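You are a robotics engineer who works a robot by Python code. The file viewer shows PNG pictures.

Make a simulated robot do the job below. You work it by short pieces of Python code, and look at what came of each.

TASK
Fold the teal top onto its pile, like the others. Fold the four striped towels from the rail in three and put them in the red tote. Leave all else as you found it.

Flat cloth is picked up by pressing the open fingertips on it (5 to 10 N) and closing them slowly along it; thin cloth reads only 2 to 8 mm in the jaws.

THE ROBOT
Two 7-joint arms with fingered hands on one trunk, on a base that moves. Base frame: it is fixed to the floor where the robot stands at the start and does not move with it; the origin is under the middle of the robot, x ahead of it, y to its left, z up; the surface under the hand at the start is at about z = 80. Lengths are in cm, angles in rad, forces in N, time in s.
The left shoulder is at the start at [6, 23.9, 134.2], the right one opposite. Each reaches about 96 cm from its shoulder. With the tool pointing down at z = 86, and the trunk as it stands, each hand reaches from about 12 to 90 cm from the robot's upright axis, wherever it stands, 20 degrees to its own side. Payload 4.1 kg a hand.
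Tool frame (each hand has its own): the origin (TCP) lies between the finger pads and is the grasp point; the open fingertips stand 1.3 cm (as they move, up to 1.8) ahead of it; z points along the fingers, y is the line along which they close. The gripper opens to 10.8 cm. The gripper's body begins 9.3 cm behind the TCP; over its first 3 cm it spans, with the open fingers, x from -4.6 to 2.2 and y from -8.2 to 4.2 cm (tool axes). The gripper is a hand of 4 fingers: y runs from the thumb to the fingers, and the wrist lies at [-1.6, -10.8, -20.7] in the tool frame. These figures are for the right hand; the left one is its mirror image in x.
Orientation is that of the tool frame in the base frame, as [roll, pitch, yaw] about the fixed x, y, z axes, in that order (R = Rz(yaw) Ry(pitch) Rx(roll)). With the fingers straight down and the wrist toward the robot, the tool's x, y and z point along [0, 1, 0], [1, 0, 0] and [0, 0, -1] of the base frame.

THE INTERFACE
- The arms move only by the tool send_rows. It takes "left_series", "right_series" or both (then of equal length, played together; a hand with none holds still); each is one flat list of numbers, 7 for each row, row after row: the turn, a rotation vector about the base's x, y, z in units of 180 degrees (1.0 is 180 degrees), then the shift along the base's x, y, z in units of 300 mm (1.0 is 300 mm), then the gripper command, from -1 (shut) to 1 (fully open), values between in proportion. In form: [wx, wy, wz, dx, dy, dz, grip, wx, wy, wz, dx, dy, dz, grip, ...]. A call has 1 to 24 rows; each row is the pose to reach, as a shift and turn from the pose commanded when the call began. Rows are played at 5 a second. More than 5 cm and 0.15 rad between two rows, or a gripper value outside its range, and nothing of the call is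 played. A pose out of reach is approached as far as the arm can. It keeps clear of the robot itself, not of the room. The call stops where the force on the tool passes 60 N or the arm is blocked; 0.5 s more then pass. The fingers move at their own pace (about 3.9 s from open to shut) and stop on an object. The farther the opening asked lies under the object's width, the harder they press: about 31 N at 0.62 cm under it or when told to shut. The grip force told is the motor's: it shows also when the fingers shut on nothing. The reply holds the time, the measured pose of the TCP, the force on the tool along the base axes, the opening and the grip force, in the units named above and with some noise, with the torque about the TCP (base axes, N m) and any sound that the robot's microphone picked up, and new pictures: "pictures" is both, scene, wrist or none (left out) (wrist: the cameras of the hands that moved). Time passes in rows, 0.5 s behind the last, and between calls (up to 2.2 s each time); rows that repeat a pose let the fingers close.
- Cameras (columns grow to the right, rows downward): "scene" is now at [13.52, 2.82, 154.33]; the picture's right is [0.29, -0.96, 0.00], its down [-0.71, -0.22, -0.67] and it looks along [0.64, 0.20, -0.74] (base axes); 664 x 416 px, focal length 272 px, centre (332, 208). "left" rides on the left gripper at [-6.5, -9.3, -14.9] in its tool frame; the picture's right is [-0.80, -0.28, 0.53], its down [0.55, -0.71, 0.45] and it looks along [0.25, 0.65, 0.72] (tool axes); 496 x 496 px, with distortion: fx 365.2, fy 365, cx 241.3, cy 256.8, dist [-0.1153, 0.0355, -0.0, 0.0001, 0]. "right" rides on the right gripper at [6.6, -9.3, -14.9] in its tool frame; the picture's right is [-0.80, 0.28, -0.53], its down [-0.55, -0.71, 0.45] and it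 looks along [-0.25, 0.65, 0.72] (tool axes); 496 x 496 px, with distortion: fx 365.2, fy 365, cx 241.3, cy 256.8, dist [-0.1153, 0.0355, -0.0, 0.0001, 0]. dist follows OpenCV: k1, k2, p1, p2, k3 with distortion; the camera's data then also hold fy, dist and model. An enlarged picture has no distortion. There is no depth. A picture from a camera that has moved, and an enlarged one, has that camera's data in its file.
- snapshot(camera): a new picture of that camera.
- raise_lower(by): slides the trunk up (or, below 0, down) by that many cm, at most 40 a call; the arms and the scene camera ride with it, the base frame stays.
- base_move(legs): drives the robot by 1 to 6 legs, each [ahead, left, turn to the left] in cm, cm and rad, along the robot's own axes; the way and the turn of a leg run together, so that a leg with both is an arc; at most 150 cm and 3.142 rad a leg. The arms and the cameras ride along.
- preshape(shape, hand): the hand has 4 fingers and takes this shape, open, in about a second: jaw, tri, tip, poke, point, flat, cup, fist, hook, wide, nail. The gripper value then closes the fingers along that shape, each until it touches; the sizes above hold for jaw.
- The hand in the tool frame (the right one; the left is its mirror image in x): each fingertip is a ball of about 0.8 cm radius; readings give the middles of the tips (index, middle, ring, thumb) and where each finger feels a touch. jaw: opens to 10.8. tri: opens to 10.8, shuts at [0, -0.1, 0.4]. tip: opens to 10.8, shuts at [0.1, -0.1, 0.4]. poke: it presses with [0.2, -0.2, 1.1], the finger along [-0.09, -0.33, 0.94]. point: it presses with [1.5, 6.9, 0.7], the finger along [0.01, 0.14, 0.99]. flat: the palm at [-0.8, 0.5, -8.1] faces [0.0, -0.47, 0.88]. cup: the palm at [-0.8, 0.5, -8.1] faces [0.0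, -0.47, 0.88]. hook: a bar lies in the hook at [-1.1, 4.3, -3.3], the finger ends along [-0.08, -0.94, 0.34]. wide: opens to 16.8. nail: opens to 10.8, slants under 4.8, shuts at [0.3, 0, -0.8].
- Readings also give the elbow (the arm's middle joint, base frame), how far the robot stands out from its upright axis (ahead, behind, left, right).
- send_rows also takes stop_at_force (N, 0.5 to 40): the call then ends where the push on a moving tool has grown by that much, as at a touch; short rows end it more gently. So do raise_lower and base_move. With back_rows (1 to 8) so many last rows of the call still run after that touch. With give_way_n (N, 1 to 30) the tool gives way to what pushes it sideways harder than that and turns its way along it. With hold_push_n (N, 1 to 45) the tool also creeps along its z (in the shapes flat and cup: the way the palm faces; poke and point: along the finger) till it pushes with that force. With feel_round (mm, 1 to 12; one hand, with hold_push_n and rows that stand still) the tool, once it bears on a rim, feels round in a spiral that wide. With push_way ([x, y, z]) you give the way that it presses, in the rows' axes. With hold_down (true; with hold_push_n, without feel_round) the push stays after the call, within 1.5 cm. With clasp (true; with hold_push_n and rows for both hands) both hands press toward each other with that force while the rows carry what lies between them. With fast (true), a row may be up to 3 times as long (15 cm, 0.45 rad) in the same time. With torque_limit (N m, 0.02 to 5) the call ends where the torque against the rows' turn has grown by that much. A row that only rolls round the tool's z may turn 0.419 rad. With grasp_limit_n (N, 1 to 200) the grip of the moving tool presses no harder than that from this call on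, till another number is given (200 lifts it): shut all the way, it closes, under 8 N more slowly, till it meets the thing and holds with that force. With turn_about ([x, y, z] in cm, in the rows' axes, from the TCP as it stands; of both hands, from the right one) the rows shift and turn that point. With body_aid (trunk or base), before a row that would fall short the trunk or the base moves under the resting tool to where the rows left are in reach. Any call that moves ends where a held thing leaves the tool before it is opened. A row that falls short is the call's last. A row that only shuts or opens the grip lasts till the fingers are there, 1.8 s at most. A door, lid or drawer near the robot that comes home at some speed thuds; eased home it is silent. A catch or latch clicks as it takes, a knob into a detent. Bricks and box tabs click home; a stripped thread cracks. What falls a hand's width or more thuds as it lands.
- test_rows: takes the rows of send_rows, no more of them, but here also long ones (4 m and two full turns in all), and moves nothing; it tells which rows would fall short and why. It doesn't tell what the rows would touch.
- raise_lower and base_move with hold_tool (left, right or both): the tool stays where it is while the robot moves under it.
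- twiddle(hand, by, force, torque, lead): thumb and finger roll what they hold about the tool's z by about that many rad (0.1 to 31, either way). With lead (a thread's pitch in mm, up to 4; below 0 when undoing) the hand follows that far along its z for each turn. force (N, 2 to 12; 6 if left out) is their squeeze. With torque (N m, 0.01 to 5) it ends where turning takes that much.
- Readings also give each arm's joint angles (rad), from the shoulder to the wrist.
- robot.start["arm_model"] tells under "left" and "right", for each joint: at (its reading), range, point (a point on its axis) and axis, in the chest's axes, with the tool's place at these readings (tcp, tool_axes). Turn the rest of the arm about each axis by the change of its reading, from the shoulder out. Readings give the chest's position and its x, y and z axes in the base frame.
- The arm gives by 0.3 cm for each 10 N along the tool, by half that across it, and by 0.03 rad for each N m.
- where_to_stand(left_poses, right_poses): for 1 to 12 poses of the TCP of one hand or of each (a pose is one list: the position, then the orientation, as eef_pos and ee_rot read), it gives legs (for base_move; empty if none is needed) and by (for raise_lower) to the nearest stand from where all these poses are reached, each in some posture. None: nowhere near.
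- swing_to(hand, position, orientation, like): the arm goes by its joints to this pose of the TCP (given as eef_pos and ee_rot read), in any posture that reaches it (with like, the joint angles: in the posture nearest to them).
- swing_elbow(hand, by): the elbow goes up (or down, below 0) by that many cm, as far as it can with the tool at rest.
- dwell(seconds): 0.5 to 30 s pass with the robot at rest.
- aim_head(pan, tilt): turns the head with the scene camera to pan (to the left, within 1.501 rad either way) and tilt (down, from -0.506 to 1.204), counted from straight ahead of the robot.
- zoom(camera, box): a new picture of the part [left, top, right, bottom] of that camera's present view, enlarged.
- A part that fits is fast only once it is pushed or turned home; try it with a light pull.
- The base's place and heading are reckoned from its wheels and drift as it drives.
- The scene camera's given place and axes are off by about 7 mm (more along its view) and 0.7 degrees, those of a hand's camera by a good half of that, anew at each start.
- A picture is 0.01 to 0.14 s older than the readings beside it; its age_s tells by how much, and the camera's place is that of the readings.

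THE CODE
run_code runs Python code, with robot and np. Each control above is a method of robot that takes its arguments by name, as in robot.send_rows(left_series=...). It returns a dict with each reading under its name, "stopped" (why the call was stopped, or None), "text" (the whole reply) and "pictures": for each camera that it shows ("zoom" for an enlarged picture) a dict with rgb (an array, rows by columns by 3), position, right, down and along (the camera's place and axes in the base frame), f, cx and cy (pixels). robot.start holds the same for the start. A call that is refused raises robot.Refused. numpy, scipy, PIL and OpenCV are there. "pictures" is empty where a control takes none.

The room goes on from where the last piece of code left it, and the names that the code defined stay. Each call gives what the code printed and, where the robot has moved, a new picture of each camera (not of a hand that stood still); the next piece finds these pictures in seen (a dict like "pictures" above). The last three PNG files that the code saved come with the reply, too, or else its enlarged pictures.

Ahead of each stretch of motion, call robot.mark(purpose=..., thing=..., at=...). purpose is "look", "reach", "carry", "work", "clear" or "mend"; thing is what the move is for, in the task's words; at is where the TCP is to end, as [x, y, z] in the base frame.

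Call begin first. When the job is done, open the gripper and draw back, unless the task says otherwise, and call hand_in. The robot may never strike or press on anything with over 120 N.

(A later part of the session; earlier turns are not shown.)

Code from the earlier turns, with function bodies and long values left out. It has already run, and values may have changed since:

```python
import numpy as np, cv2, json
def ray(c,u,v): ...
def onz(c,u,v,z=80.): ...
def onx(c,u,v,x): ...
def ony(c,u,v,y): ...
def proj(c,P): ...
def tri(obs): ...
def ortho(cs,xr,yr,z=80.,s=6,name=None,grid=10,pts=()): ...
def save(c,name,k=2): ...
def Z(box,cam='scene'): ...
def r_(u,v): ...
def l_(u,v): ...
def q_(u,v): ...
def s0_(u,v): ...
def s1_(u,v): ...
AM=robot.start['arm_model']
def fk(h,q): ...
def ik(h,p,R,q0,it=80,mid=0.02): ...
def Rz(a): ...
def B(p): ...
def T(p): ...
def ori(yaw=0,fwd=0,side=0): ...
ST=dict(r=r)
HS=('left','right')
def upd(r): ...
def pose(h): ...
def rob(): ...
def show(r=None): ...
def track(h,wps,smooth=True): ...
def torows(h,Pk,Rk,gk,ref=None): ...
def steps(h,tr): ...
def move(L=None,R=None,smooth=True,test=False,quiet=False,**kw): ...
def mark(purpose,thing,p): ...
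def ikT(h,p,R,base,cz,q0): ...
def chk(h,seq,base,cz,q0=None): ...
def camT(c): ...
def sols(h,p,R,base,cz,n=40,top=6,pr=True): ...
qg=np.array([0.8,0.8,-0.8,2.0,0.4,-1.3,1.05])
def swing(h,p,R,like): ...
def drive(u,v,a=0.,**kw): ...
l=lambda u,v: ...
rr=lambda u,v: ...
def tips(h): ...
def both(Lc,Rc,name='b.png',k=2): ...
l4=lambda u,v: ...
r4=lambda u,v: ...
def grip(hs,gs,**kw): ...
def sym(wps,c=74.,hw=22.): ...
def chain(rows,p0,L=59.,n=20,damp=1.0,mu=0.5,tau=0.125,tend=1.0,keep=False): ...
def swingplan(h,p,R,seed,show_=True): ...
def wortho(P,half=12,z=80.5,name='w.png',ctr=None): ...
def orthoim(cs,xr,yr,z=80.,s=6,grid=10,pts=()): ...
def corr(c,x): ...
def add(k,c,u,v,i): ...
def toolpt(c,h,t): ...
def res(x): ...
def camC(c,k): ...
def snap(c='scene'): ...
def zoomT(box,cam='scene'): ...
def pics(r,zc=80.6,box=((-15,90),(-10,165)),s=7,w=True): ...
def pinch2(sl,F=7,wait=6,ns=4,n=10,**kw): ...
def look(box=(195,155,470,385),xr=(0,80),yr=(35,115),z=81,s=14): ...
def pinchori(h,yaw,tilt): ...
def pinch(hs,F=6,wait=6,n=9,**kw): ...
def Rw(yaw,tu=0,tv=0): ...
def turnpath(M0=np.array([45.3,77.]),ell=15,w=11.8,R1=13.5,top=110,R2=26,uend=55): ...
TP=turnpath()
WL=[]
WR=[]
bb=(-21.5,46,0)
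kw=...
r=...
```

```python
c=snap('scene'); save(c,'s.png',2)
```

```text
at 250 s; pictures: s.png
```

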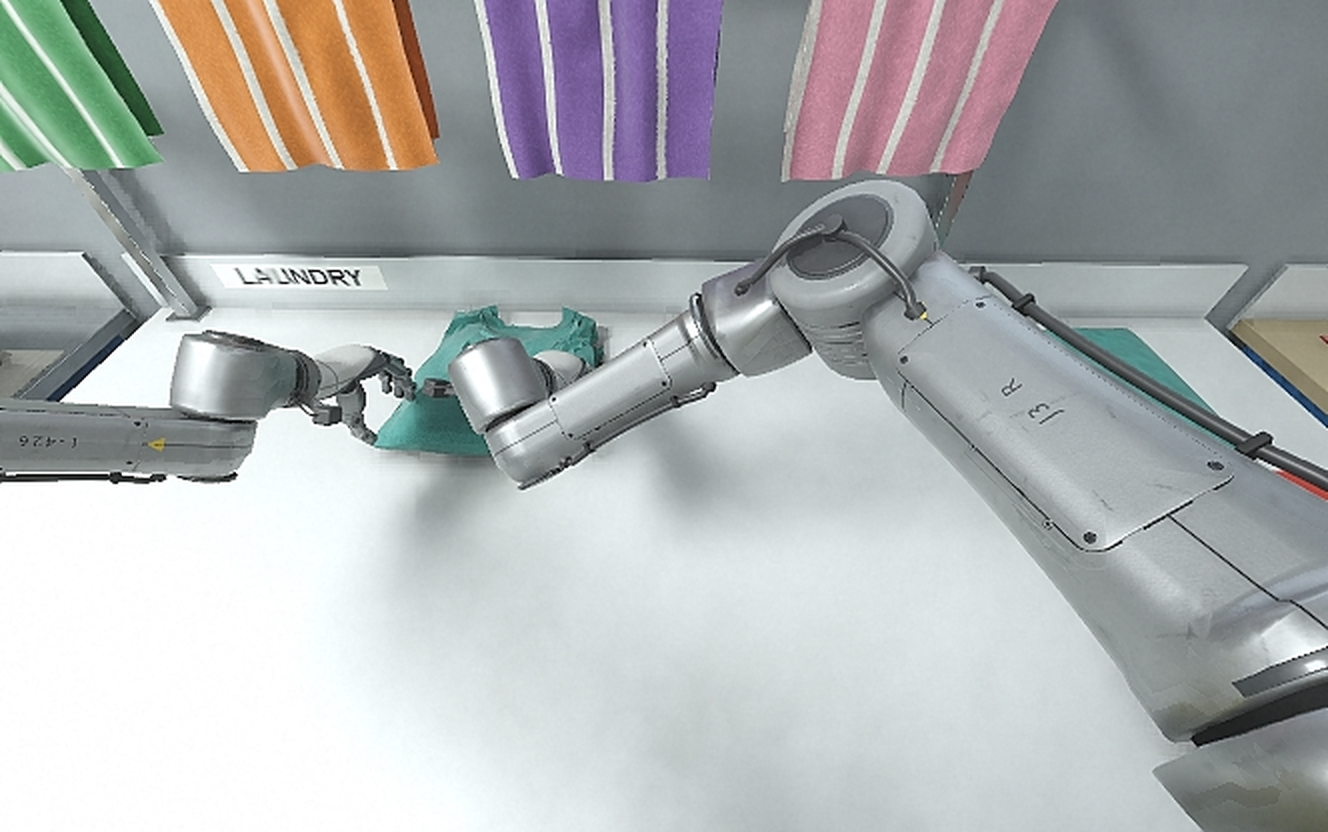

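```python
P={h:snap(h) for h in HS}; both(P['left'],P['right']); wortho(P,half=14,z=82.5)
TP=turnpath()
for i,(M,psi) in enumerate(TP): print(i,M.round(1),round(np.degrees(psi)), np.round(WL[i][2][:,2],2), np.round(WL[i][2][:,1],2), np.round(WR[i][2][:,2],2), np.round(WR[i][2][:,1],2))
cz=ST['r']['chest position'][2]
chk('left',[(w[1],w[2]) for w in WL[:20]],rob(),cz)
chk('right',[(w[1],w[2]) for w in WR[:20]],rob(),cz)
print(AM['left']['range'])
```

```text
2 [ 0.18 -0.08 -0.98] [0.98 0.07 0.18] [ 0.23  0.   -0.97] [0.97 0.07 0.23]
4 [40.8 68.5] 28 [ 0.2  -0.1  -0.98] [0.97 0.15 0.18] [ 0.25  0.   -0.97] [0.96 0.16 0.25]
5 [40.4 66.7] 33 [ 0.21 -0.12 -0.97] [0.96 0.24 0.18] [ 0.28  0.   -0.96] [0.93 0.24 0.27]
6 [40.2 64.7] 38 [ 0.22 -0.14 -0.97] [0.93 0.31 0.17] [ 0.3   0.   -0.95] [0.91 0.32 0.28]
7 [40.1 62.8] 44 [ 0.23 -0.15 -0.96] [0.91 0.39 0.15] [ 0.32  0.   -0.95] [0.87 0.4  0.29]
8 [40.3 60.9] 50 [ 0.24 -0.17 -0.96] [0.88 0.46 0.13] [ 0.34  0.   -0.94] [0.83 0.47 0.3 ]
9 [40.6 59. ] 55 [ 0.25 -0.19 -0.95] [0.84 0.53 0.11] [ 0.36  0.   -0.93] [0.78 0.54 0.31]
10 [41.2 57.1] 60 [ 0.26 -0.21 -0.94] [0.8  0.6  0.08] [ 0.39  0.   -0.92] [0.73 0.61 0.31]
11 [41.9 55.3] 66 [ 0.27 -0.23 -0.94] [0.75 0.66 0.05] [ 0.41  0.   -0.91] [0.67 0.67 0.3 ]
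12 [42.7 53.6] 72 [ 0.28 -0.25 -0.93] [0.7  0.71 0.02] [ 0.43  0.   -0.9 ] [0.61 0.73 0.29]
13 [43.8 51.9] 77 [ 0.29 -0.27 -0.92] [ 0.65  0.76 -0.02] [ 0.45  0.   -0.89] [0.55 0.79 0.28]
14 [45.  50.4] 83 [ 0.3  -0.29 -0.91] [ 0.6   0.8  -0.06] [ 0.47  0.   -0.88] [0.48 0.84 0.26]
15 [46.3 49. ] 88 [ 0.3  -0.31 -0.9 ] [ 0.54  0.84 -0.1 ] [ 0.49  0.   -0.87] [0.42 0.88 0.23]
16 [47.7 47.7] 94 [ 0.31 -0.32 -0.89] [ 0.48  0.87 -0.15] [ 0.51  0.   -0.86] [0.35 0.92 0.2 ]
17 [49.3 46.6] 99 [ 0.32 -0.34 -0.88] [ 0.41  0.89 -0.19] [ 0.53  0.   -0.85] [0.27 0.95 0.17]
18 [51.  45.6] 105 [ 0.32 -0.34 -0.88] [ 0.4   0.89 -0.2 ] [ 0.53  0.   -0.85] [0.26 0.95 0.16]
19 [52.7 44.8] 110 [ 0.32 -0.34 -0.88] [ 0.4   0.89 -0.2 ] [ 0.53  0.   -0.85] [0.26 0.95 0.16]
20 [53.9 41.6] 110 [ 0.32 -0.34 -0.88] [ 0.4   0.89 -0.2 ] [ 0.53  0.   -0.85] [0.26 0.95 0.16]
21 [55.1 38.4] 110 [ 0.32 -0.34 -0.88] [ 0.4   0.89 -0.2 ] [ 0.53  0.   -0.85] [0.26 0.95 0.16]
22 [56.2 35.2] 110 [ 0.32 -0.34 -0.88] [ 0.4   0.89 -0.2 ] [ 0.53  0.   -0.85] [0.26 0.95 0.16]
23 [57.4 32. ] 110 [ 0.32 -0.34 -0.88] [ 0.4   0.89 -0.2 ] [ 0.53  0.   -0.85] [0.26 0.95 0.16]
24 [58.6 28.8] 110 [ 0.32 -0.34 -0.88] [ 0.4   0.89 -0.2 ] [ 0.53  0.   -0.85] [0.26 0.95 0.16]
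25 [58.1 26.7] 106 [ 0.32 -0.34 -0.88] [ 0.4   0.89 -0.2 ] [ 0.53  0.   -0.85] [0.26 0.95 0.16]
26 [57.6 24.7] 102 [ 0.32 -0.34 -0.88] [ 0.4   0.89 -0.2 ] [ 0.53  0.   -0.85] [0.26 0.95 0.16]
27 [56.8 22.7] 98 [ 0.32 -0.34 -0.88] [ 0.43  0.88 -0.19] [ 0.53  0.   -0.85] [0.29 0.94 0.18]
28 [56.  20.8] 94 [ 0.32 -0.34 -0.88] [ 0.48  0.86 -0.16] [ 0.53  0.   -0.85] [0.33 0.92 0.21]
29 [55. 19.] 90 [ 0.32 -0.34 -0.88] [ 0.53  0.84 -0.13] [ 0.53  0.   -0.85] [0.38 0.89 0.24]
  left [43. 87. 87.] err 0.0 0.00 margin 0.62 q [0.88, 1.37, -1.45, 1.89, 0.33, -0.51, 1.36] elb [  3. 108. 120.] wr [ 30.  91. 106.]
  left [41. 85. 87.] err 0.0 0.00 margin 0.51 q [0.65, 1.33, -1.17, 2.0, 0.32, -0.69, 1.33] elb [  1. 108. 116.] wr [ 27.  89. 106.]
  left [39. 83. 87.] err 0.0 0.00 margin 0.42 q [0.5, 1.27, -0.99, 2.09, 0.29, -0.85, 1.35] elb [ -1. 108. 112.] wr [ 25.  86. 106.]
  left [37. 81. 88.] err 0.0 0.00 margin 0.34 q [0.4, 1.19, -0.87, 2.17, 0.24, -1.01, 1.38] elb [ -2. 107. 109.] wr [ 22.  84. 106.]
  left [35. 79. 88.] err 0.0 0.00 margin 0.27 q [0.34, 1.1, -0.8, 2.24, 0.19, -1.16, 1.41] elb [ -3. 106. 105.] wr [ 21.  81. 106.]
  left [34. 77. 88.] err 0.0 0.00 margin 0.22 q [0.3, 0.98, -0.76, 2.29, 0.13, -1.32, 1.43] elb [ -3. 103. 101.] wr [ 19.  78. 106.]
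  left [33. 74. 89.] err 0.0 0.00 margin 0.19 q [0.28, 0.84, -0.73, 2.33, 0.06, -1.47, 1.43] elb [ -3. 100.  97.] wr [ 18.  75. 107.]
  left [32. 71. 89.] err 0.0 0.00 margin 0.18 q [0.25, 0.67, -0.69, 2.34, -0.04, -1.61, 1.4] elb [-3. 95. 93.] wr [ 17.  72. 107.]
  left [31. 69. 89.] err 0.0 0.00 margin 0.19 q [0.22, 0.46, -0.65, 2.32, -0.16, -1.71, 1.31] elb [-3. 88. 88.] wr [ 16.  69. 107.]
  left [31. 66. 90.] err 0.0 0.00 margin 0.23 q [0.19, 0.23, -0.59, 2.28, -0.32, -1.77, 1.2] elb [-4. 80. 86.] wr [ 16.  65. 108.]
  left [31. 63. 90.] err 0.0 0.00 margin 0.23 q [0.17, 0.04, -0.56, 2.22, -0.48, -1.77, 1.13] elb [-5. 73. 85.] wr [ 16.  62. 108.]
  left [31. 60. 90.] err 0.0 0.00 margin 0.23 q [0.18, -0.09, -0.56, 2.16, -0.58, -1.78, 1.15] elb [-5. 68. 85.] wr [ 16.  59. 109.]
  left [32. 57. 91.] err 0.0 0.00 margin 0.21 q [0.2, -0.17, -0.57, 2.09, -0.65, -1.8, 1.22] elb [-5. 65. 86.] wr [ 17.  56. 109.]
  left [32. 55. 91.] err 0.0 0.00 margin 0.17 q [0.23, -0.23, -0.58, 2.02, -0.69, -1.82, 1.32] elb [-4. 63. 87.] wr [ 18.  53. 110.]
  left [33. 52. 91.] err 0.0 0.00 margin 0.13 q [0.28, -0.27, -0.59, 1.93, -0.7, -1.84, 1.43] elb [-3. 61. 87.] wr [ 19.  50. 110.]
  left [34. 49. 91.] err 0.0 0.00 margin 0.09 q [0.33, -0.31, -0.58, 1.84, -0.7, -1.87, 1.55] elb [-1. 59. 88.] wr [ 21.  47. 110.]
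  left [36. 47. 91.] err 0.0 0.00 margin 0.07 q [0.4, -0.34, -0.57, 1.74, -0.67, -1.89, 1.67] elb [ 0. 58. 90.] wr [ 23.  45. 110.]
  left [38. 45. 91.] err 0.0 0.00 margin 0.05 q [0.47, -0.36, -0.55, 1.64, -0.62, -1.9, 1.8] elb [ 2. 57. 91.] wr [ 25.  43. 111.]
  left [40. 43. 91.] err 0.0 0.00 margin 0.05 q [0.55, -0.36, -0.55, 1.54, -0.56, -1.9, 1.88] elb [ 4. 57. 92.] wr [ 27.  41. 111.]
  left [42. 41. 91.] err 0.0 0.00 margin 0.05 q [0.64, -0.35, -0.55, 1.44, -0.5, -1.88, 1.95] elb [ 7. 57. 94.] wr [ 29.  39. 111.]
  right [45. 64. 87.] err 0.0 0.00 margin 0.54 q [1.32, 0.16, -1.59, 1.44, 0.52, -1.47, 1.95] elb [ 24.  31. 112.] wr [ 31.  64. 105.]
  right [45. 62. 87.] err 0.0 0.00 margin 0.51 q [1.16, 0.19, -1.42, 1.49, 0.32, -1.5, 1.74] elb [ 22.  29. 107.] wr [ 31.  62. 105.]
  right [45. 61. 87.] err 0.0 0.00 margin 0.53 q [1.05, 0.21, -1.32, 1.53, 0.2, -1.48, 1.57] elb [ 21.  27. 104.] wr [ 31.  59. 105.]
  right [46. 59. 88.] err 0.0 0.00 margin 0.57 q [0.98, 0.24, -1.24, 1.57, 0.12, -1.44, 1.42] elb [ 20.  25. 102.] wr [ 31.  57. 105.]
  right [46. 58. 88.] err 0.0 0.00 margin 0.63 q [0.93, 0.26, -1.18, 1.6, 0.08, -1.38, 1.29] elb [ 19.  24. 101.] wr [ 31.  55. 105.]
  right [47. 57. 88.] err 0.0 0.00 margin 0.69 q [0.89, 0.3, -1.14, 1.63, 0.07, -1.32, 1.18] elb [ 18.  22. 100.] wr [ 31.  53. 106.]
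  right [47. 55. 89.] err 0.0 0.00 margin 0.74 q [0.87, 0.33, -1.12, 1.65, 0.07, -1.25, 1.08] elb [ 18.  20. 100.] wr [ 32.  51. 106.]
  right [48. 54. 89.] err 0.0 0.00 margin 0.77 q [0.86, 0.37, -1.1, 1.66, 0.1, -1.18, 0.99] elb [ 18.  19. 100.] wr [ 33.  49. 106.]
  right [49. 53. 89.] err 0.0 0.00 margin 0.81 q [0.86, 0.41, -1.08, 1.67, 0.13, -1.1, 0.9] elb [ 18.  18. 100.] wr [ 34.  47. 106.]
  right [50. 52. 90.] err 0.0 0.00 margin 0.85 q [0.87, 0.44, -1.08, 1.66, 0.17, -1.02, 0.8] elb [ 18.  16. 101.] wr [ 35.  45. 106.]
  right [51. 51. 90.] err 0.0 0.00 margin 0.87 q [0.88, 0.48, -1.07, 1.65, 0.23, -0.95, 0.7] elb [ 18.  15. 102.] wr [ 36.  43. 106.]
  right [53. 50. 90.] err 0.0 0.00 margin 0.89 q [0.9, 0.5, -1.07, 1.63, 0.29, -0.88, 0.6] elb [ 18.  15. 103.] wr [ 38.  42. 106.]
  right [54. 50. 91.] err 0.0 0.00 margin 0.92 q [0.92, 0.52, -1.07, 1.6, 0.36, -0.81, 0.48] elb [ 19.  14. 104.] wr [ 39.  41. 107.]
  right [55. 49. 91.] err 0.0 0.00 margin 0.94 q [0.95, 0.54, -1.07, 1.56, 0.45, -0.75, 0.35] elb [ 19.  14. 105.] wr [ 41.  40. 107.]
  right [57. 49. 91.] err 0.0 0.00 margin 0.94 q [0.98, 0.54, -1.08, 1.51, 0.54, -0.69, 0.21] elb [ 20.  14. 106.] wr [ 43.  39. 107.]
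  right [58. 49. 91.] err 0.0 0.00 margin 0.94 q [1.01, 0.54, -1.09, 1.46, 0.65, -0.64, 0.05] elb [ 20.  14. 107.] wr [ 45.  38. 107.]
  right [60. 48. 91.] err 0.0 0.00 margin 0.93 q [1.04, 0.53, -1.09, 1.39, 0.77, -0.61, -0.13] elb [ 21.  15. 108.] wr [ 47.  38. 107.]
  right [61. 48. 91.] err 0.0 0.00 margin 0.91 q [1.07, 0.51, -1.09, 1.32, 0.9, -0.59, -0.32] elb [ 22.  16. 108.] wr [ 48.  38. 108.]
  right [62. 49. 91.] err 0.0 0.00 margin 0.87 q [1.09, 0.47, -1.05, 1.24, 0.98, -0.6, -0.44] elb [ 22.  18. 109.] wr [ 50.  38. 108.]
  right [64. 49. 91.] err 0.0 0.00 margin 0.83 q [1.1, 0.43, -1.01, 1.16, 1.03, -0.61, -0.54] elb [ 23.  19. 109.] wr [ 51.  38. 108.]
[[-1.15192, 2.96706], [-0.40143, 2.56563], [-2.56563, 2.56563], [0.03491, 2.51327], [-2.86234, 2.86234], [-2.00713, 2.00713], [-3.00197, 3.00197]]
at 250 s; pictures: b.png, w.png
```

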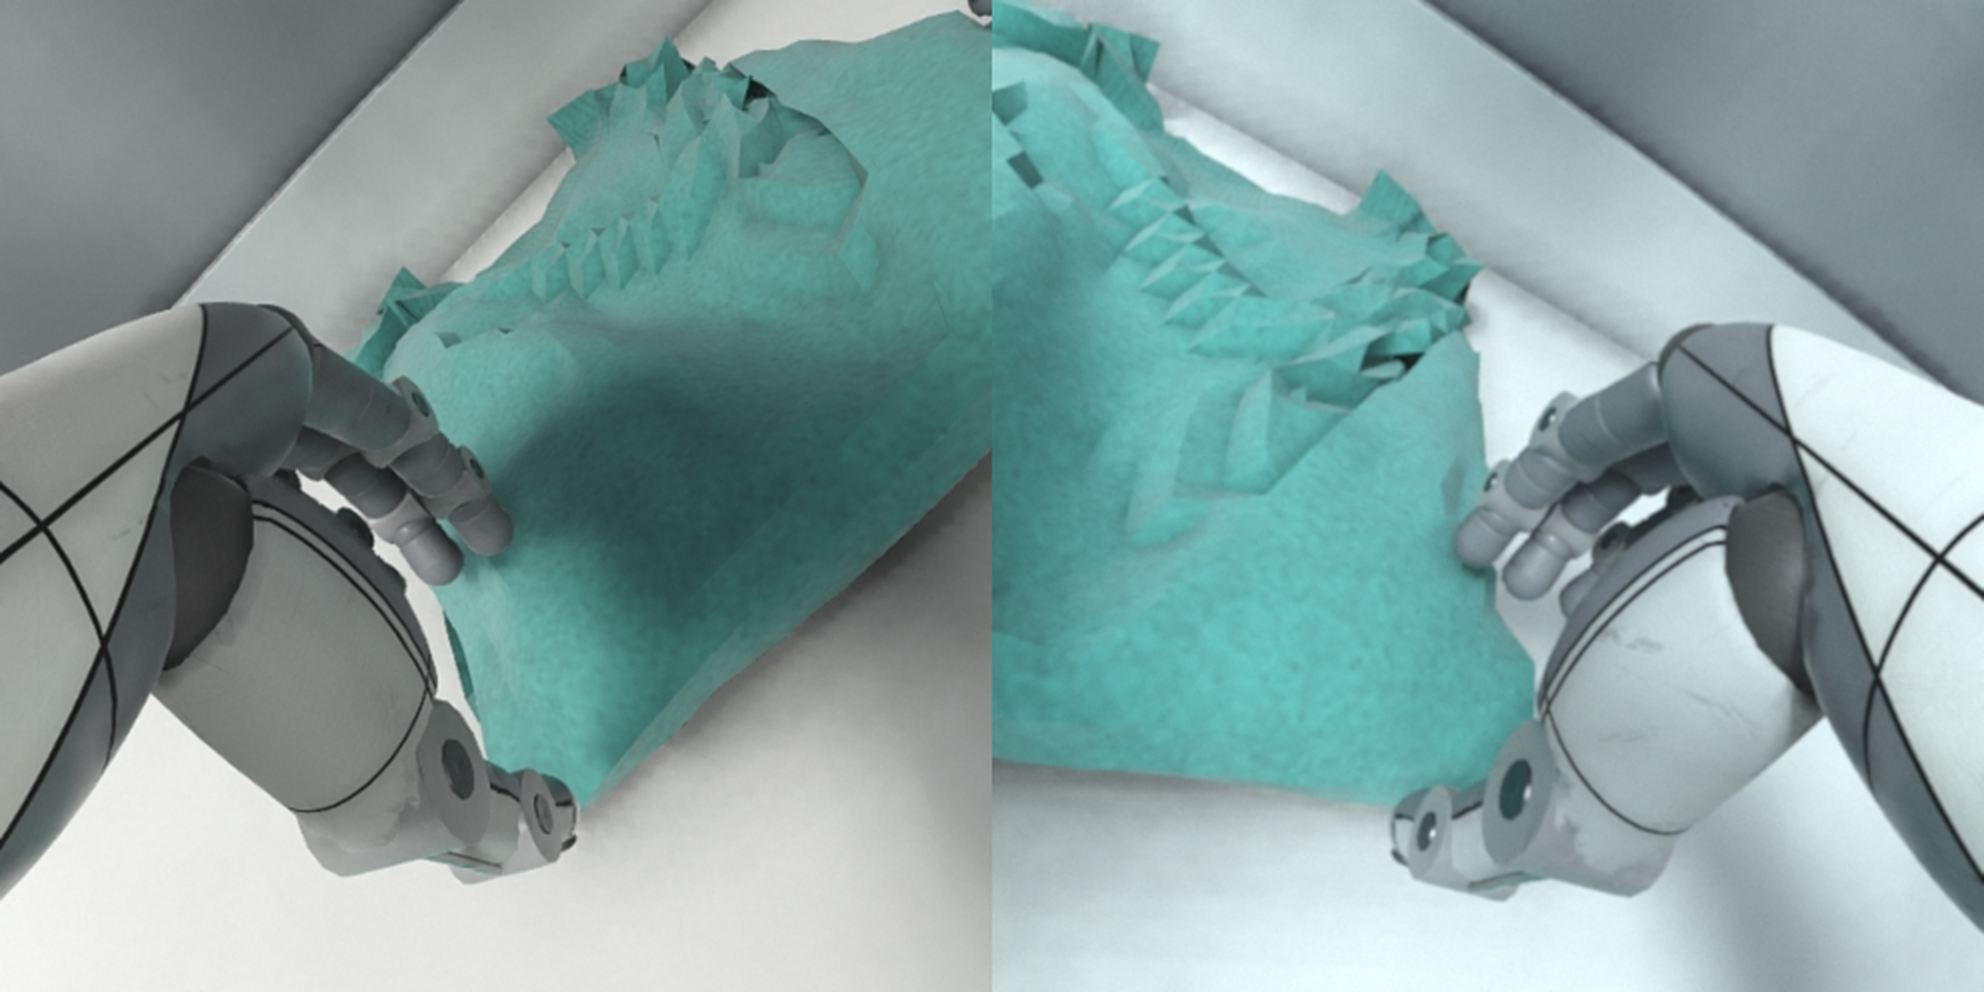

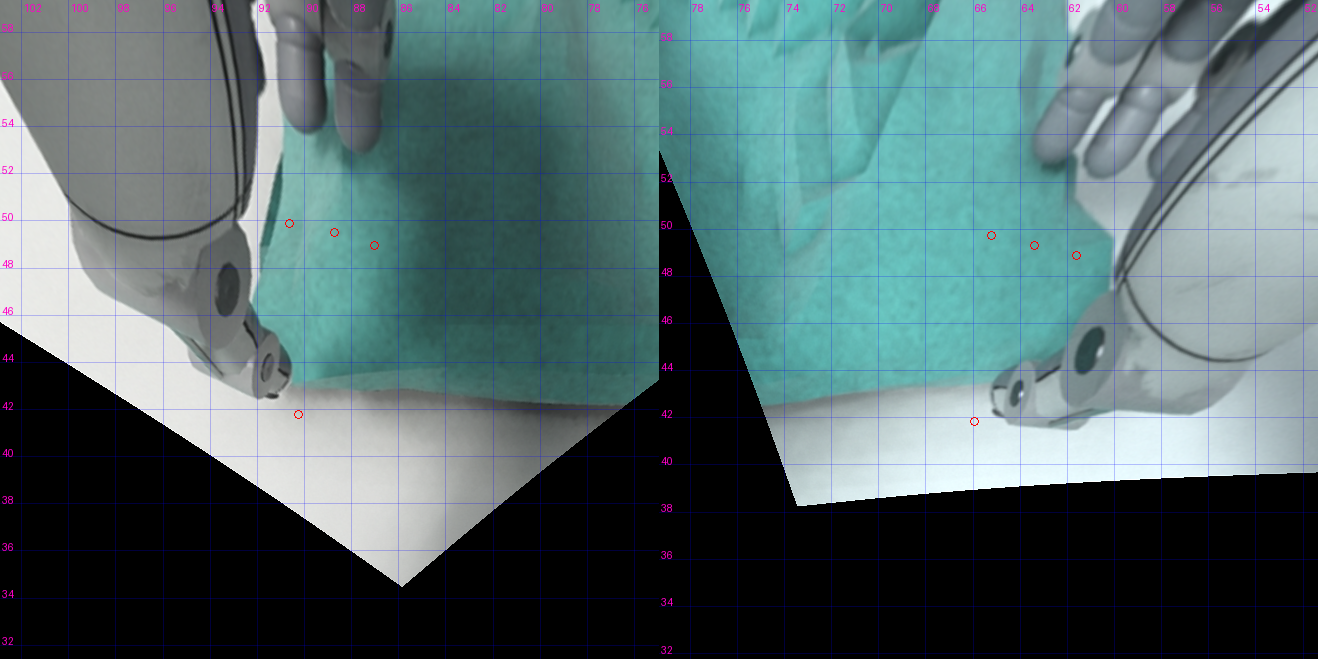

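```python
mark('reach','teal top',(45.7,77,81.8))
r=move(L=[(3,(45.7,88.7,83.6),Rw(-15,6),None)],R=[(3,(46.0,65.4,83.6),Rw(-15,6),None)])
r=pinch(HS,F=7,wait=7,n=11,pictures='both')
P=pics(r,zc=82,box=((20,90),(40,110)),s=12)
for h in HS: print(tips(h).round(1))
print(r['text'])
```

```text
rows 3 err {'left': 0.04, 'right': 0.12}
t 251.5 stopped: None | robot [-2.1397e+01  4.9473e+01  6.0000e-03] chest z 121.83
  left [45.7 88.7 83.6] z [ 0.11 -0.   -0.99] y [ 0.96 -0.26  0.1 ] F [2.2, -1.2, -1.8] w 6.44 gf 0.0 elb [  8. 106. 123.] q [1.16, 1.31, -1.86, 1.7, 0.17, -0.29, 1.59]
  right [45.9 65.3 83.6] z [ 0.11  0.   -0.99] y [ 0.96 -0.26  0.1 ] F [0.4, -0.1, 0.4] w 6.36 gf 0.2 elb [ 25.  37. 119.] q [1.56, 0.09, -1.92, 1.36, 0.86, -1.26, 2.23]
  > left joints allow a turn about the tool's z of: [6.283, -1.222]
  > right joints allow a turn about the tool's z of: [0.698, -2.269]
t 257.4 stopped: None | robot [-2.1397e+01  4.9473e+01  6.0000e-03] chest z 121.83
  left [45.8 88.7 82.3] z [ 0.12 -0.01 -0.99] y [ 0.96 -0.25  0.11] F [3.4, 2.1, 7.7] w 1.14 gf 31.0 elb [  8. 106. 121.] q [1.1, 1.28, -1.81, 1.67, 0.14, -0.29, 1.6]
  right [46.  65.3 82.1] z [ 0.11  0.   -0.99] y [ 0.96 -0.26  0.11] F [2.9, -0.8, 6.8] w 2.07 gf 31.1 elb [ 25.  37. 118.] q [1.52, 0.07, -1.93, 1.33, 0.83, -1.24, 2.23]
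  > left_mean force: [2.21, 1.31, 5.36]
  > right_mean force: [2.09, -0.71, 4.79]
  > left joints allow a turn about the tool's z of: [6.283, -1.222]
  > right joints allow a turn about the tool's z of: [0.698, -2.269]
[[47.2 87.3 82.1]
 [47.3 89.3 82.2]
 [47.4 91.1 82.4]
 [45.5 88.5 82.2]]
[[48.3 65.5 81.9]
 [47.8 63.7 81.7]
 [46.9 62.1 82.2]
 [45.6 65.6 82.1]]
time: 257.4
left_eef_pos: [64.81, 92.09, 82.31]
left_ee_rot: [3.028, -0.024, 1.396]
left_ft_force: [3.4, 2.1, 7.7]
left_mean force: [2.21, 1.31, 5.36]
left_torque: [-0.09, 0.01, 0.05]
left_grip_width: 1.14
left_grasp_force: 31.0
left_shape: jaw
left_fingertips: [[-0.98, 1.65, 0.42], [0.97, 1.25, 0.26], [2.74, 0.95, 0.05], [-0.21, -0.3, 0.06]]
left_joint angles: [1.1, 1.285, -1.806, 1.669, 0.14, -0.288, 1.6]
left_elbow: [25.9, 106.1, 121.0]
right_eef_pos: [66.87, 68.77, 82.06]
right_ee_rot: [3.032, -0.033, 1.391]
right_ft_force: [2.9, -0.8, 6.8]
right_mean force: [2.09, -0.71, 4.79]
right_torque: [0.07, -0.11, 0.23]
right_grip_width: 2.07
right_grasp_force: 31.1
right_shape: jaw
right_fingertips: [[0.85, 2.15, 0.42], [-1.01, 2.1, 0.51], [-2.84, 1.69, -0.01], [0.19, -0.5, -0.11]]
right_joint angles: [1.525, 0.066, -1.93, 1.326, 0.829, -1.244, 2.231]
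right_elbow: [47.8, 39.0, 117.8]
left joints allow a turn about the tool's z of: [6.283, -1.222]
right joints allow a turn about the tool's z of: [0.698, -2.269]
trunk travel left (down, up): [-72.6, 21.4]
robot x, y, heading: [0.97, 47.58, 0.087]
stands out: [73.0, 29.0, 64.0, 31.0]
chest position: [1.53, 48.12, 121.83]
chest axes: [[0.9962, 0.0876, -0.0033], [-0.0876, 0.9962, -0.0018], [0.0032, 0.0021, 1.0]]
head pan, tilt: [0.0, 0.798]
at 257 s; pictures: scene, right, left, b.png, o.png
```

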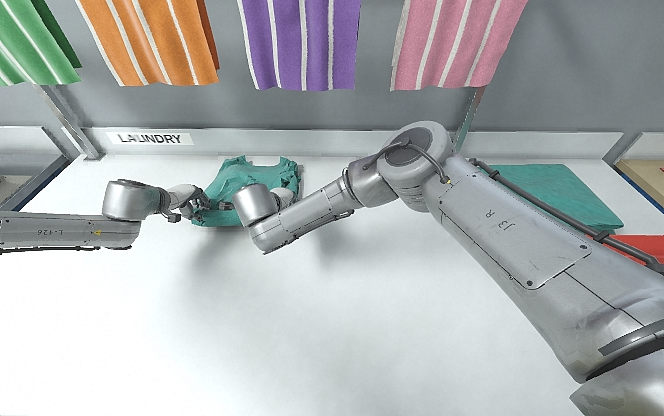

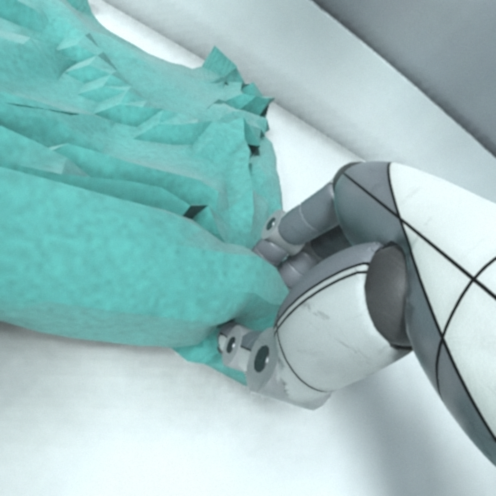

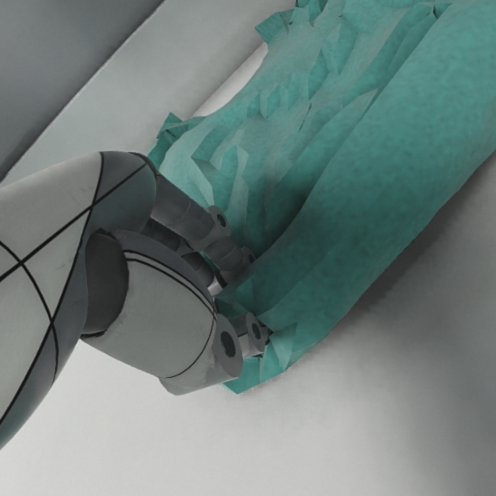

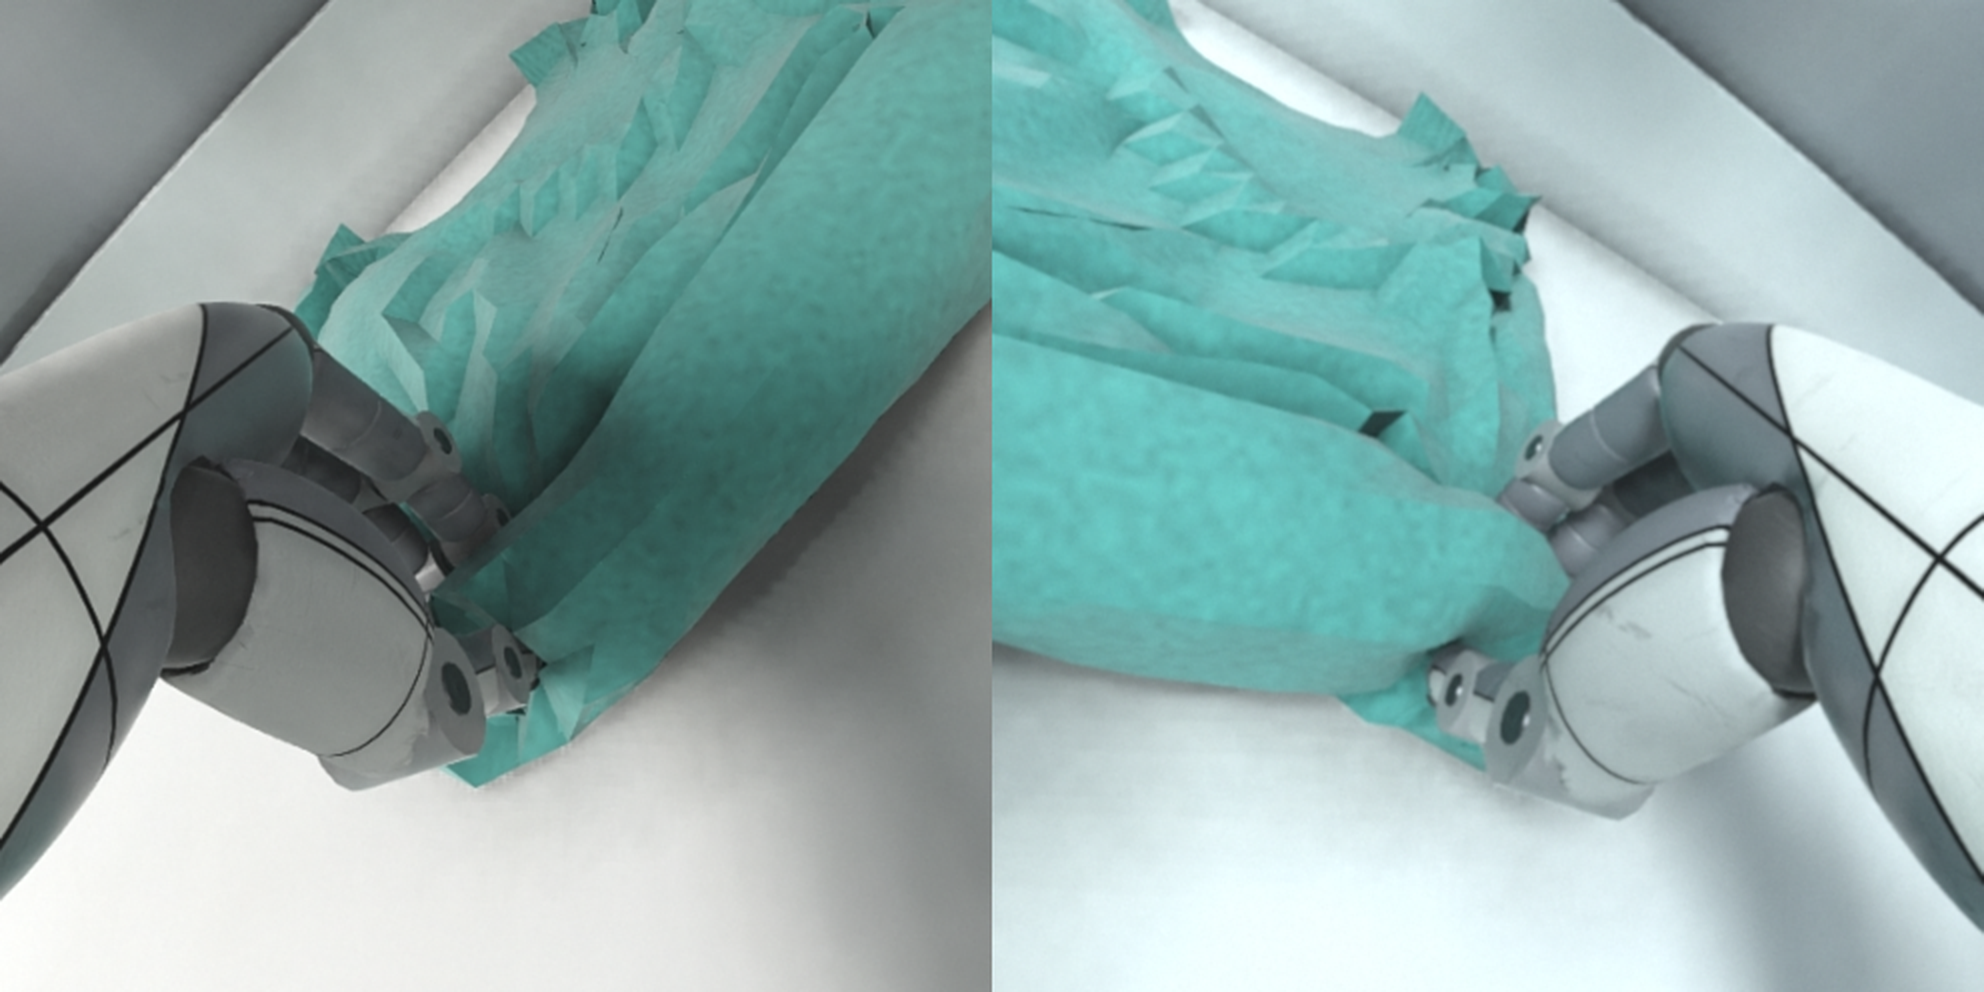

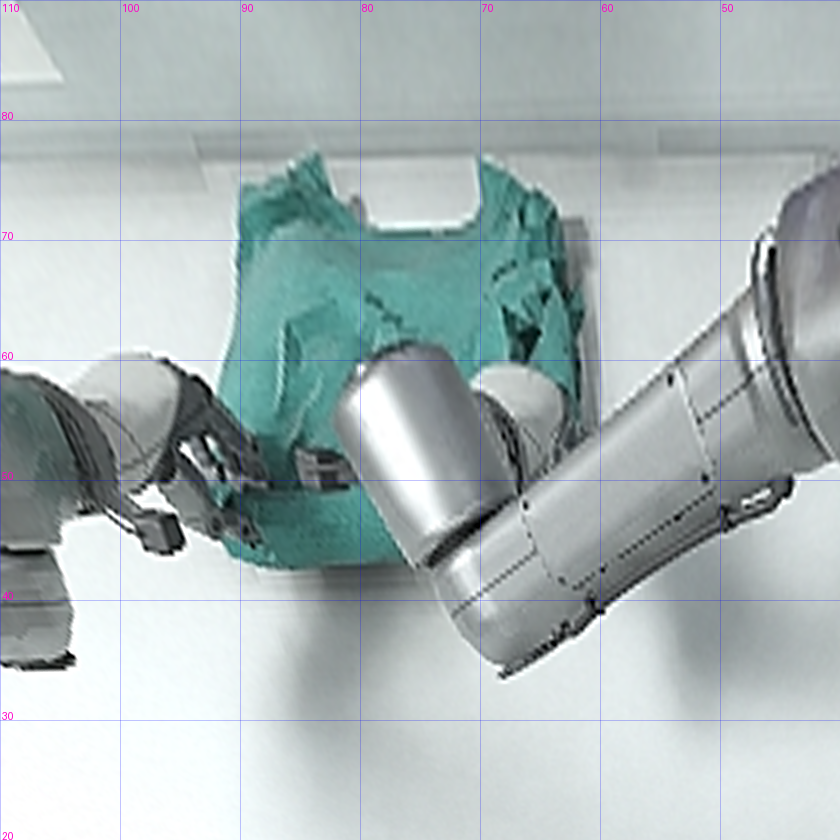

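```python
TP=turnpath(M0=np.array([45.9,77.]),w=11.7)
def gp(M,psi,w=11.7):
    n=np.array([-np.sin(psi),np.cos(psi)]);return M+w*n,M-w*n
WL=[];WR=[]
for i,(M,psi) in enumerate(TP[:19]):
    f=min(1,(i+1)/18);yaw=-15+87*f;z=min(84.2+0.6*i,90.5)
    a,b=gp(M,psi)
    WL.append((1,(*a,z),Rw(yaw,6+12*f,-32*min(1,(i+1)/14)),None));WR.append((1,(*b,z),Rw(yaw,6+26*f,0),None))
r=move(L=WL,R=WR,test=True)
cz=ST['r']['chest position'][2]
chk('left',[(w[1],w[2]) for w in WL[::2]],rob(),cz)
```

```text
N 19 every row is in reach
left fingertips at the last pose, as now bent (base frame): [[64.3, 46.8, 89.5], [62.4, 46.8, 88.8], [60.8, 47.0, 88.5], [62.9, 45.4, 90.2]]
right fingertips at the last pose, as now bent (base frame): [[85.0, 55.9, 89.8], [86.4, 55.3, 90.7], [87.6, 54.5, 91.9], [84.7, 53.2, 90.1]]
  left [44. 87. 84.] err 0.0 0.00 margin 0.69 q [0.87, 1.32, -1.45, 1.82, 0.37, -0.47, 1.33] elb [  4. 107. 118.] wr [ 31.  91. 103.]
  left [39. 83. 85.] err 0.0 0.00 margin 0.49 q [0.57, 1.29, -1.11, 2.02, 0.31, -0.73, 1.42] elb [  0. 108. 113.] wr [ 26.  88. 104.]
  left [36. 79. 87.] err 0.0 0.00 margin 0.33 q [0.4, 1.18, -0.9, 2.18, 0.25, -0.99, 1.53] elb [ -2. 107. 108.] wr [ 22.  83. 105.]
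  left [33. 74. 88.] err 0.0 0.00 margin 0.22 q [0.32, 0.99, -0.79, 2.3, 0.19, -1.26, 1.61] elb [ -2. 104. 101.] wr [ 19.  78. 106.]
  left [32. 68. 89.] err 0.0 0.00 margin 0.16 q [0.3, 0.75, -0.74, 2.35, 0.12, -1.52, 1.65] elb [-1. 97. 95.] wr [ 18.  72. 107.]
  left [32. 63. 90.] err 0.0 0.00 margin 0.18 q [0.3, 0.47, -0.69, 2.33, 0.02, -1.74, 1.67] elb [-0. 88. 89.] wr [ 17.  67. 108.]
  left [32. 57. 90.] err 0.0 0.00 margin 0.17 q [0.31, 0.2, -0.65, 2.24, -0.11, -1.84, 1.67] elb [-0. 78. 87.] wr [ 19.  62. 109.]
  left [34. 52. 90.] err 0.0 0.00 margin 0.12 q [0.34, -0.03, -0.61, 2.08, -0.23, -1.88, 1.71] elb [ 1. 70. 87.] wr [ 21.  56. 110.]
  left [37. 47. 90.] err 0.0 0.00 margin 0.11 q [0.43, -0.18, -0.57, 1.87, -0.3, -1.9, 1.82] elb [ 3. 64. 89.] wr [ 25.  50. 110.]
  left [40. 43. 90.] err 0.0 0.00 margin 0.14 q [0.56, -0.24, -0.55, 1.66, -0.27, -1.87, 1.96] elb [ 6. 61. 91.] wr [ 29.  45. 111.]
at 259 s; pictures: scene
```

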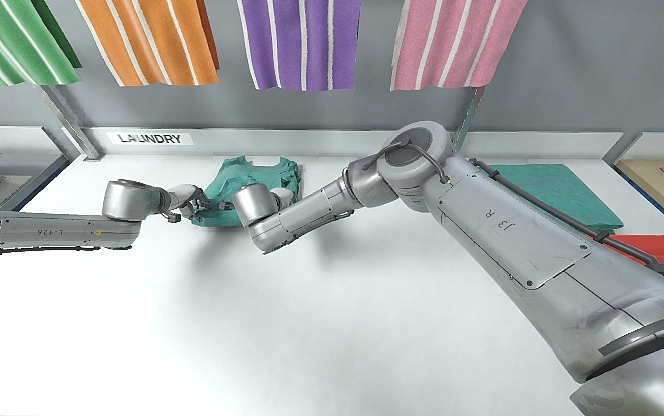

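```python
mark('carry','teal top',(57,-27,87))
r=move(L=WL[:9],R=WR[:9],pictures='both')
P=pics(r,zc=82,box=((10,90),(30,110)),s=12)
```

```text
rows 9 err {'left': 0.38, 'right': 0.36}
t 261.1 stopped: None | robot [-2.1397e+01  4.9473e+01  6.0000e-03] chest z 122.2
  left [31.9 68.4 88.6] z [ 0.19 -0.35 -0.92] y [0.9  0.44 0.02] F [1.9, 1.0, -0.4] w 0.59 gf 31.1 elb [  9. 104. 115.] q [0.91, 1.15, -1.57, 2.39, 0.12, -1.3, 2.38]
  right [49.7 53.3 88.7] z [ 0.32 -0.01 -0.95] y [0.84 0.47 0.28] F [-0.3, 0.8, 0.2] w 2.01 gf 31.1 elb [ 26.  21. 126.] q [1.61, 0.53, -2.13, 1.68, 0.18, -0.8, 1.99]
  > left joints allow a turn about the tool's z of: [6.283, -1.047]
  > right joints allow a turn about the tool's z of: [2.269, -2.443]
at 261 s; pictures: scene, right, left, b.png, o.png
```

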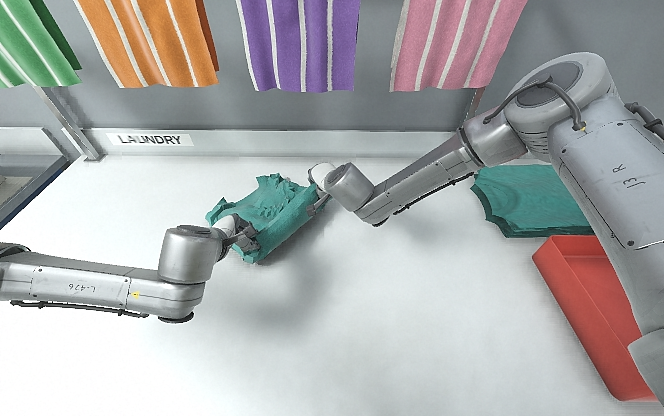

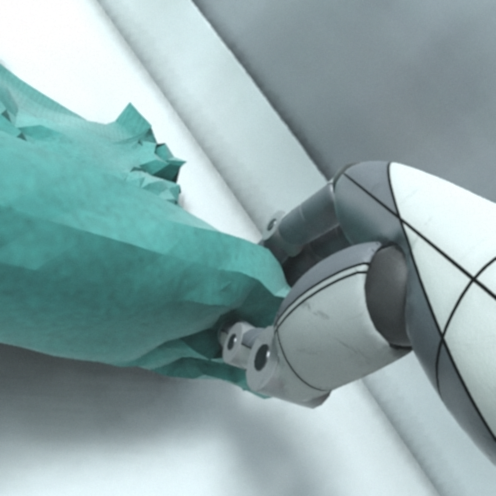

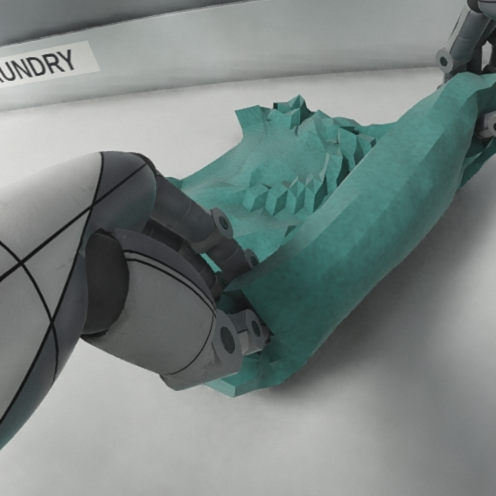

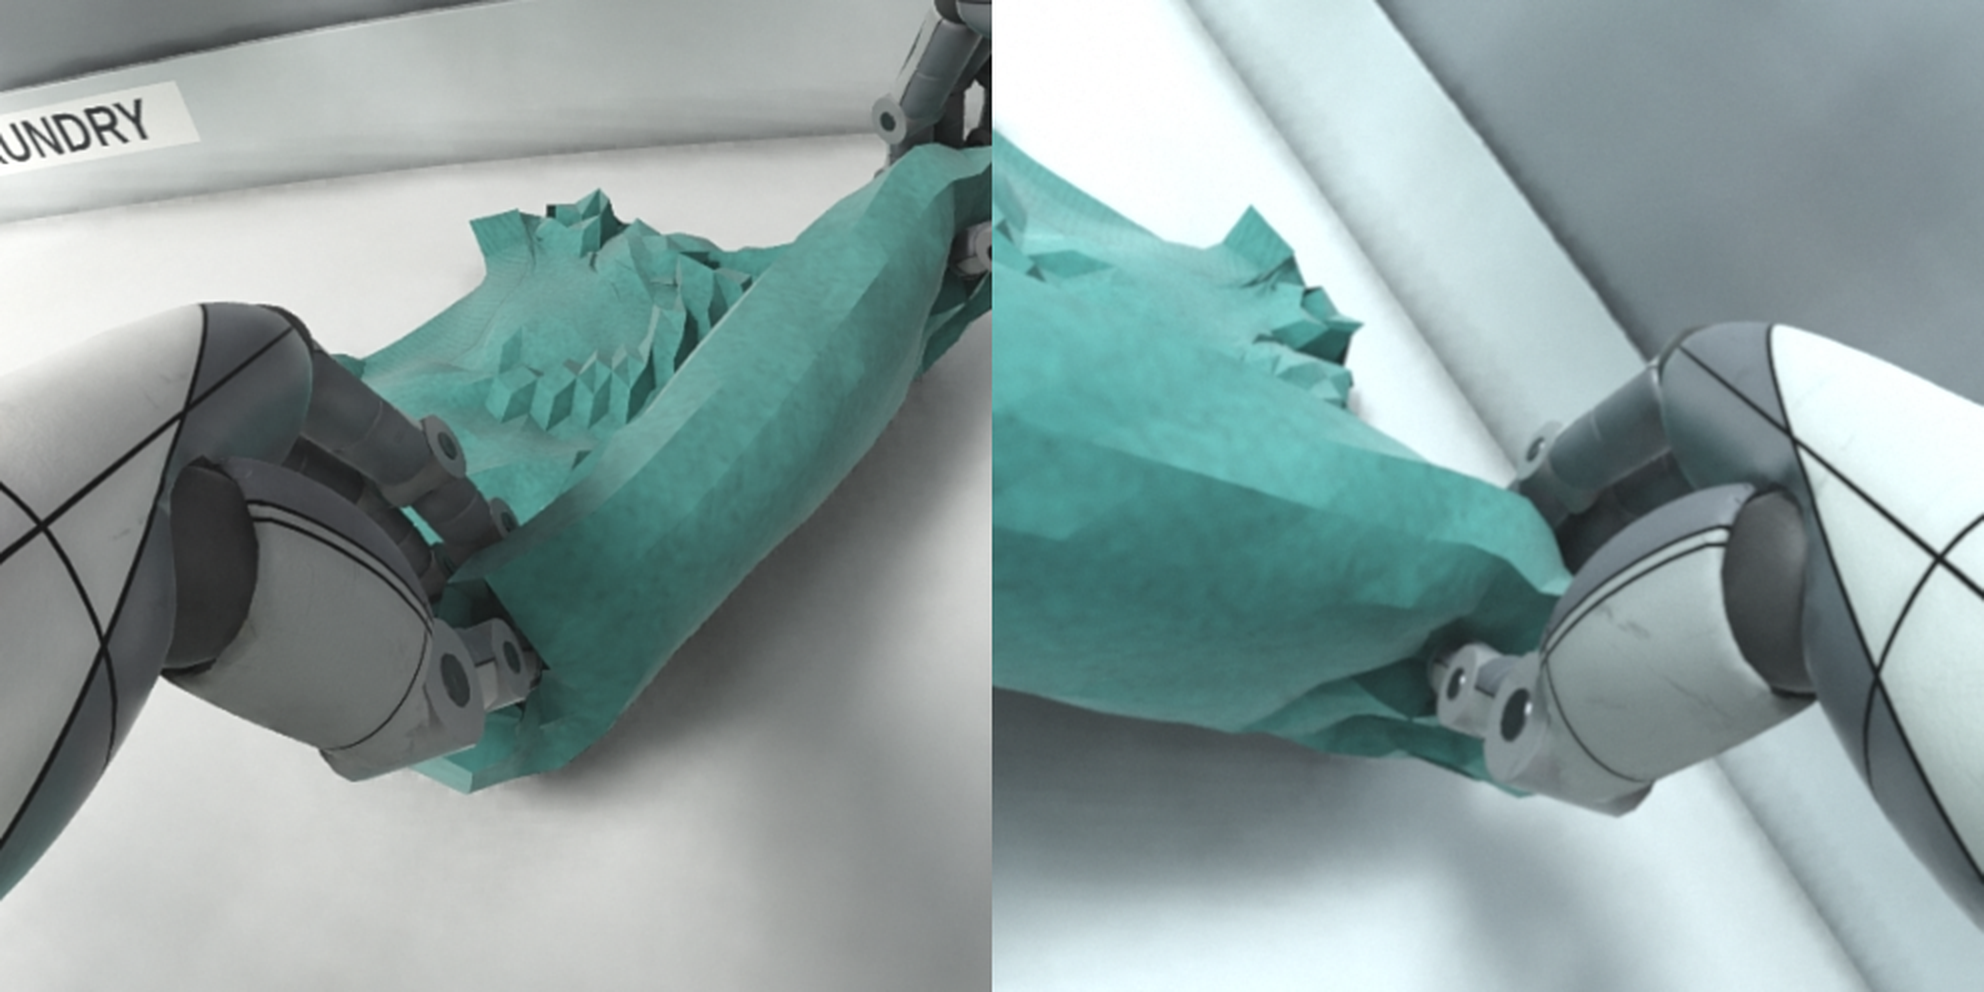

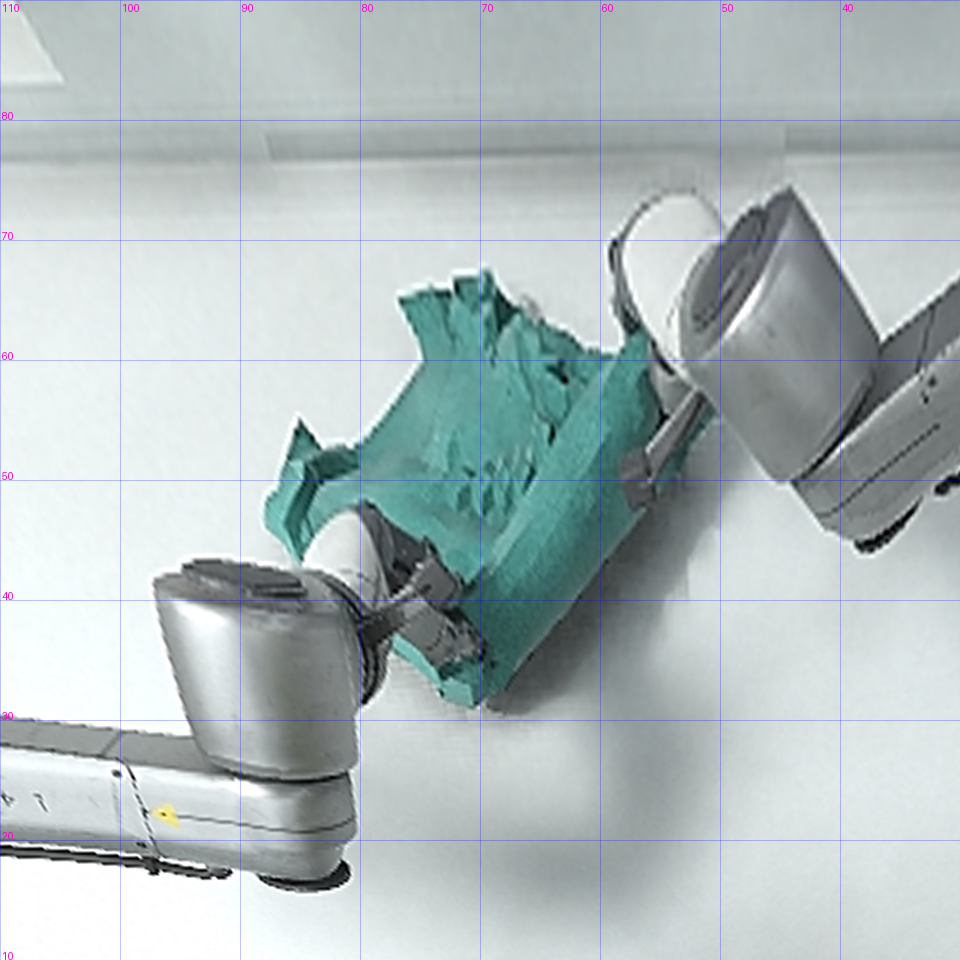

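```python
r=move(L=WL[9:],R=WR[9:],test=True)
if 'every row' in r['text']:
    r=move(L=WL[9:],R=WR[9:],pictures='both')
    P=pics(r,zc=82,box=((10,90),(-10,90)),s=11)
```

```text
N 10 every row is in reach
left fingertips at the last pose, as now bent (base frame): [[64.5, 46.8, 90.0], [62.6, 46.8, 89.1], [60.9, 47.0, 88.9], [63.0, 45.6, 90.5]]
right fingertips at the last pose, as now bent (base frame): [[85.0, 55.9, 90.2], [86.5, 55.3, 91.0], [87.8, 54.4, 92.1], [84.8, 53.3, 90.5]]
rows 10 err {'left': 0.16, 'right': 0.15}
t 264.4 stopped: None | robot [-2.1397e+01  4.9473e+01  6.0000e-03] chest z 121.87
  left [40.3 42.5 90.4] z [ 0.26 -0.54 -0.81] y [ 0.45  0.8  -0.39] F [2.0, 2.1, -1.4] w 0.58 gf 31.0 elb [ 21.  78. 106.] q [1.06, 0.36, -1.24, 1.88, 0.61, -1.75, 2.87]
  right [63.  48.4 90.5] z [ 0.53  0.01 -0.85] y [0.26 0.95 0.17] F [-0.3, -1.7, -2.2] w 1.96 gf 31.2 elb [ 25.  18. 119.] q [1.4, 0.56, -1.82, 0.99, -0.39, 0.15, 1.5]
  > left joints allow a turn about the tool's z of: [6.283, -0.524]
  > right joints allow a turn about the tool's z of: [0.873, -0.698]
at 264 s; pictures: scene, right, left, b.png, o.png
```

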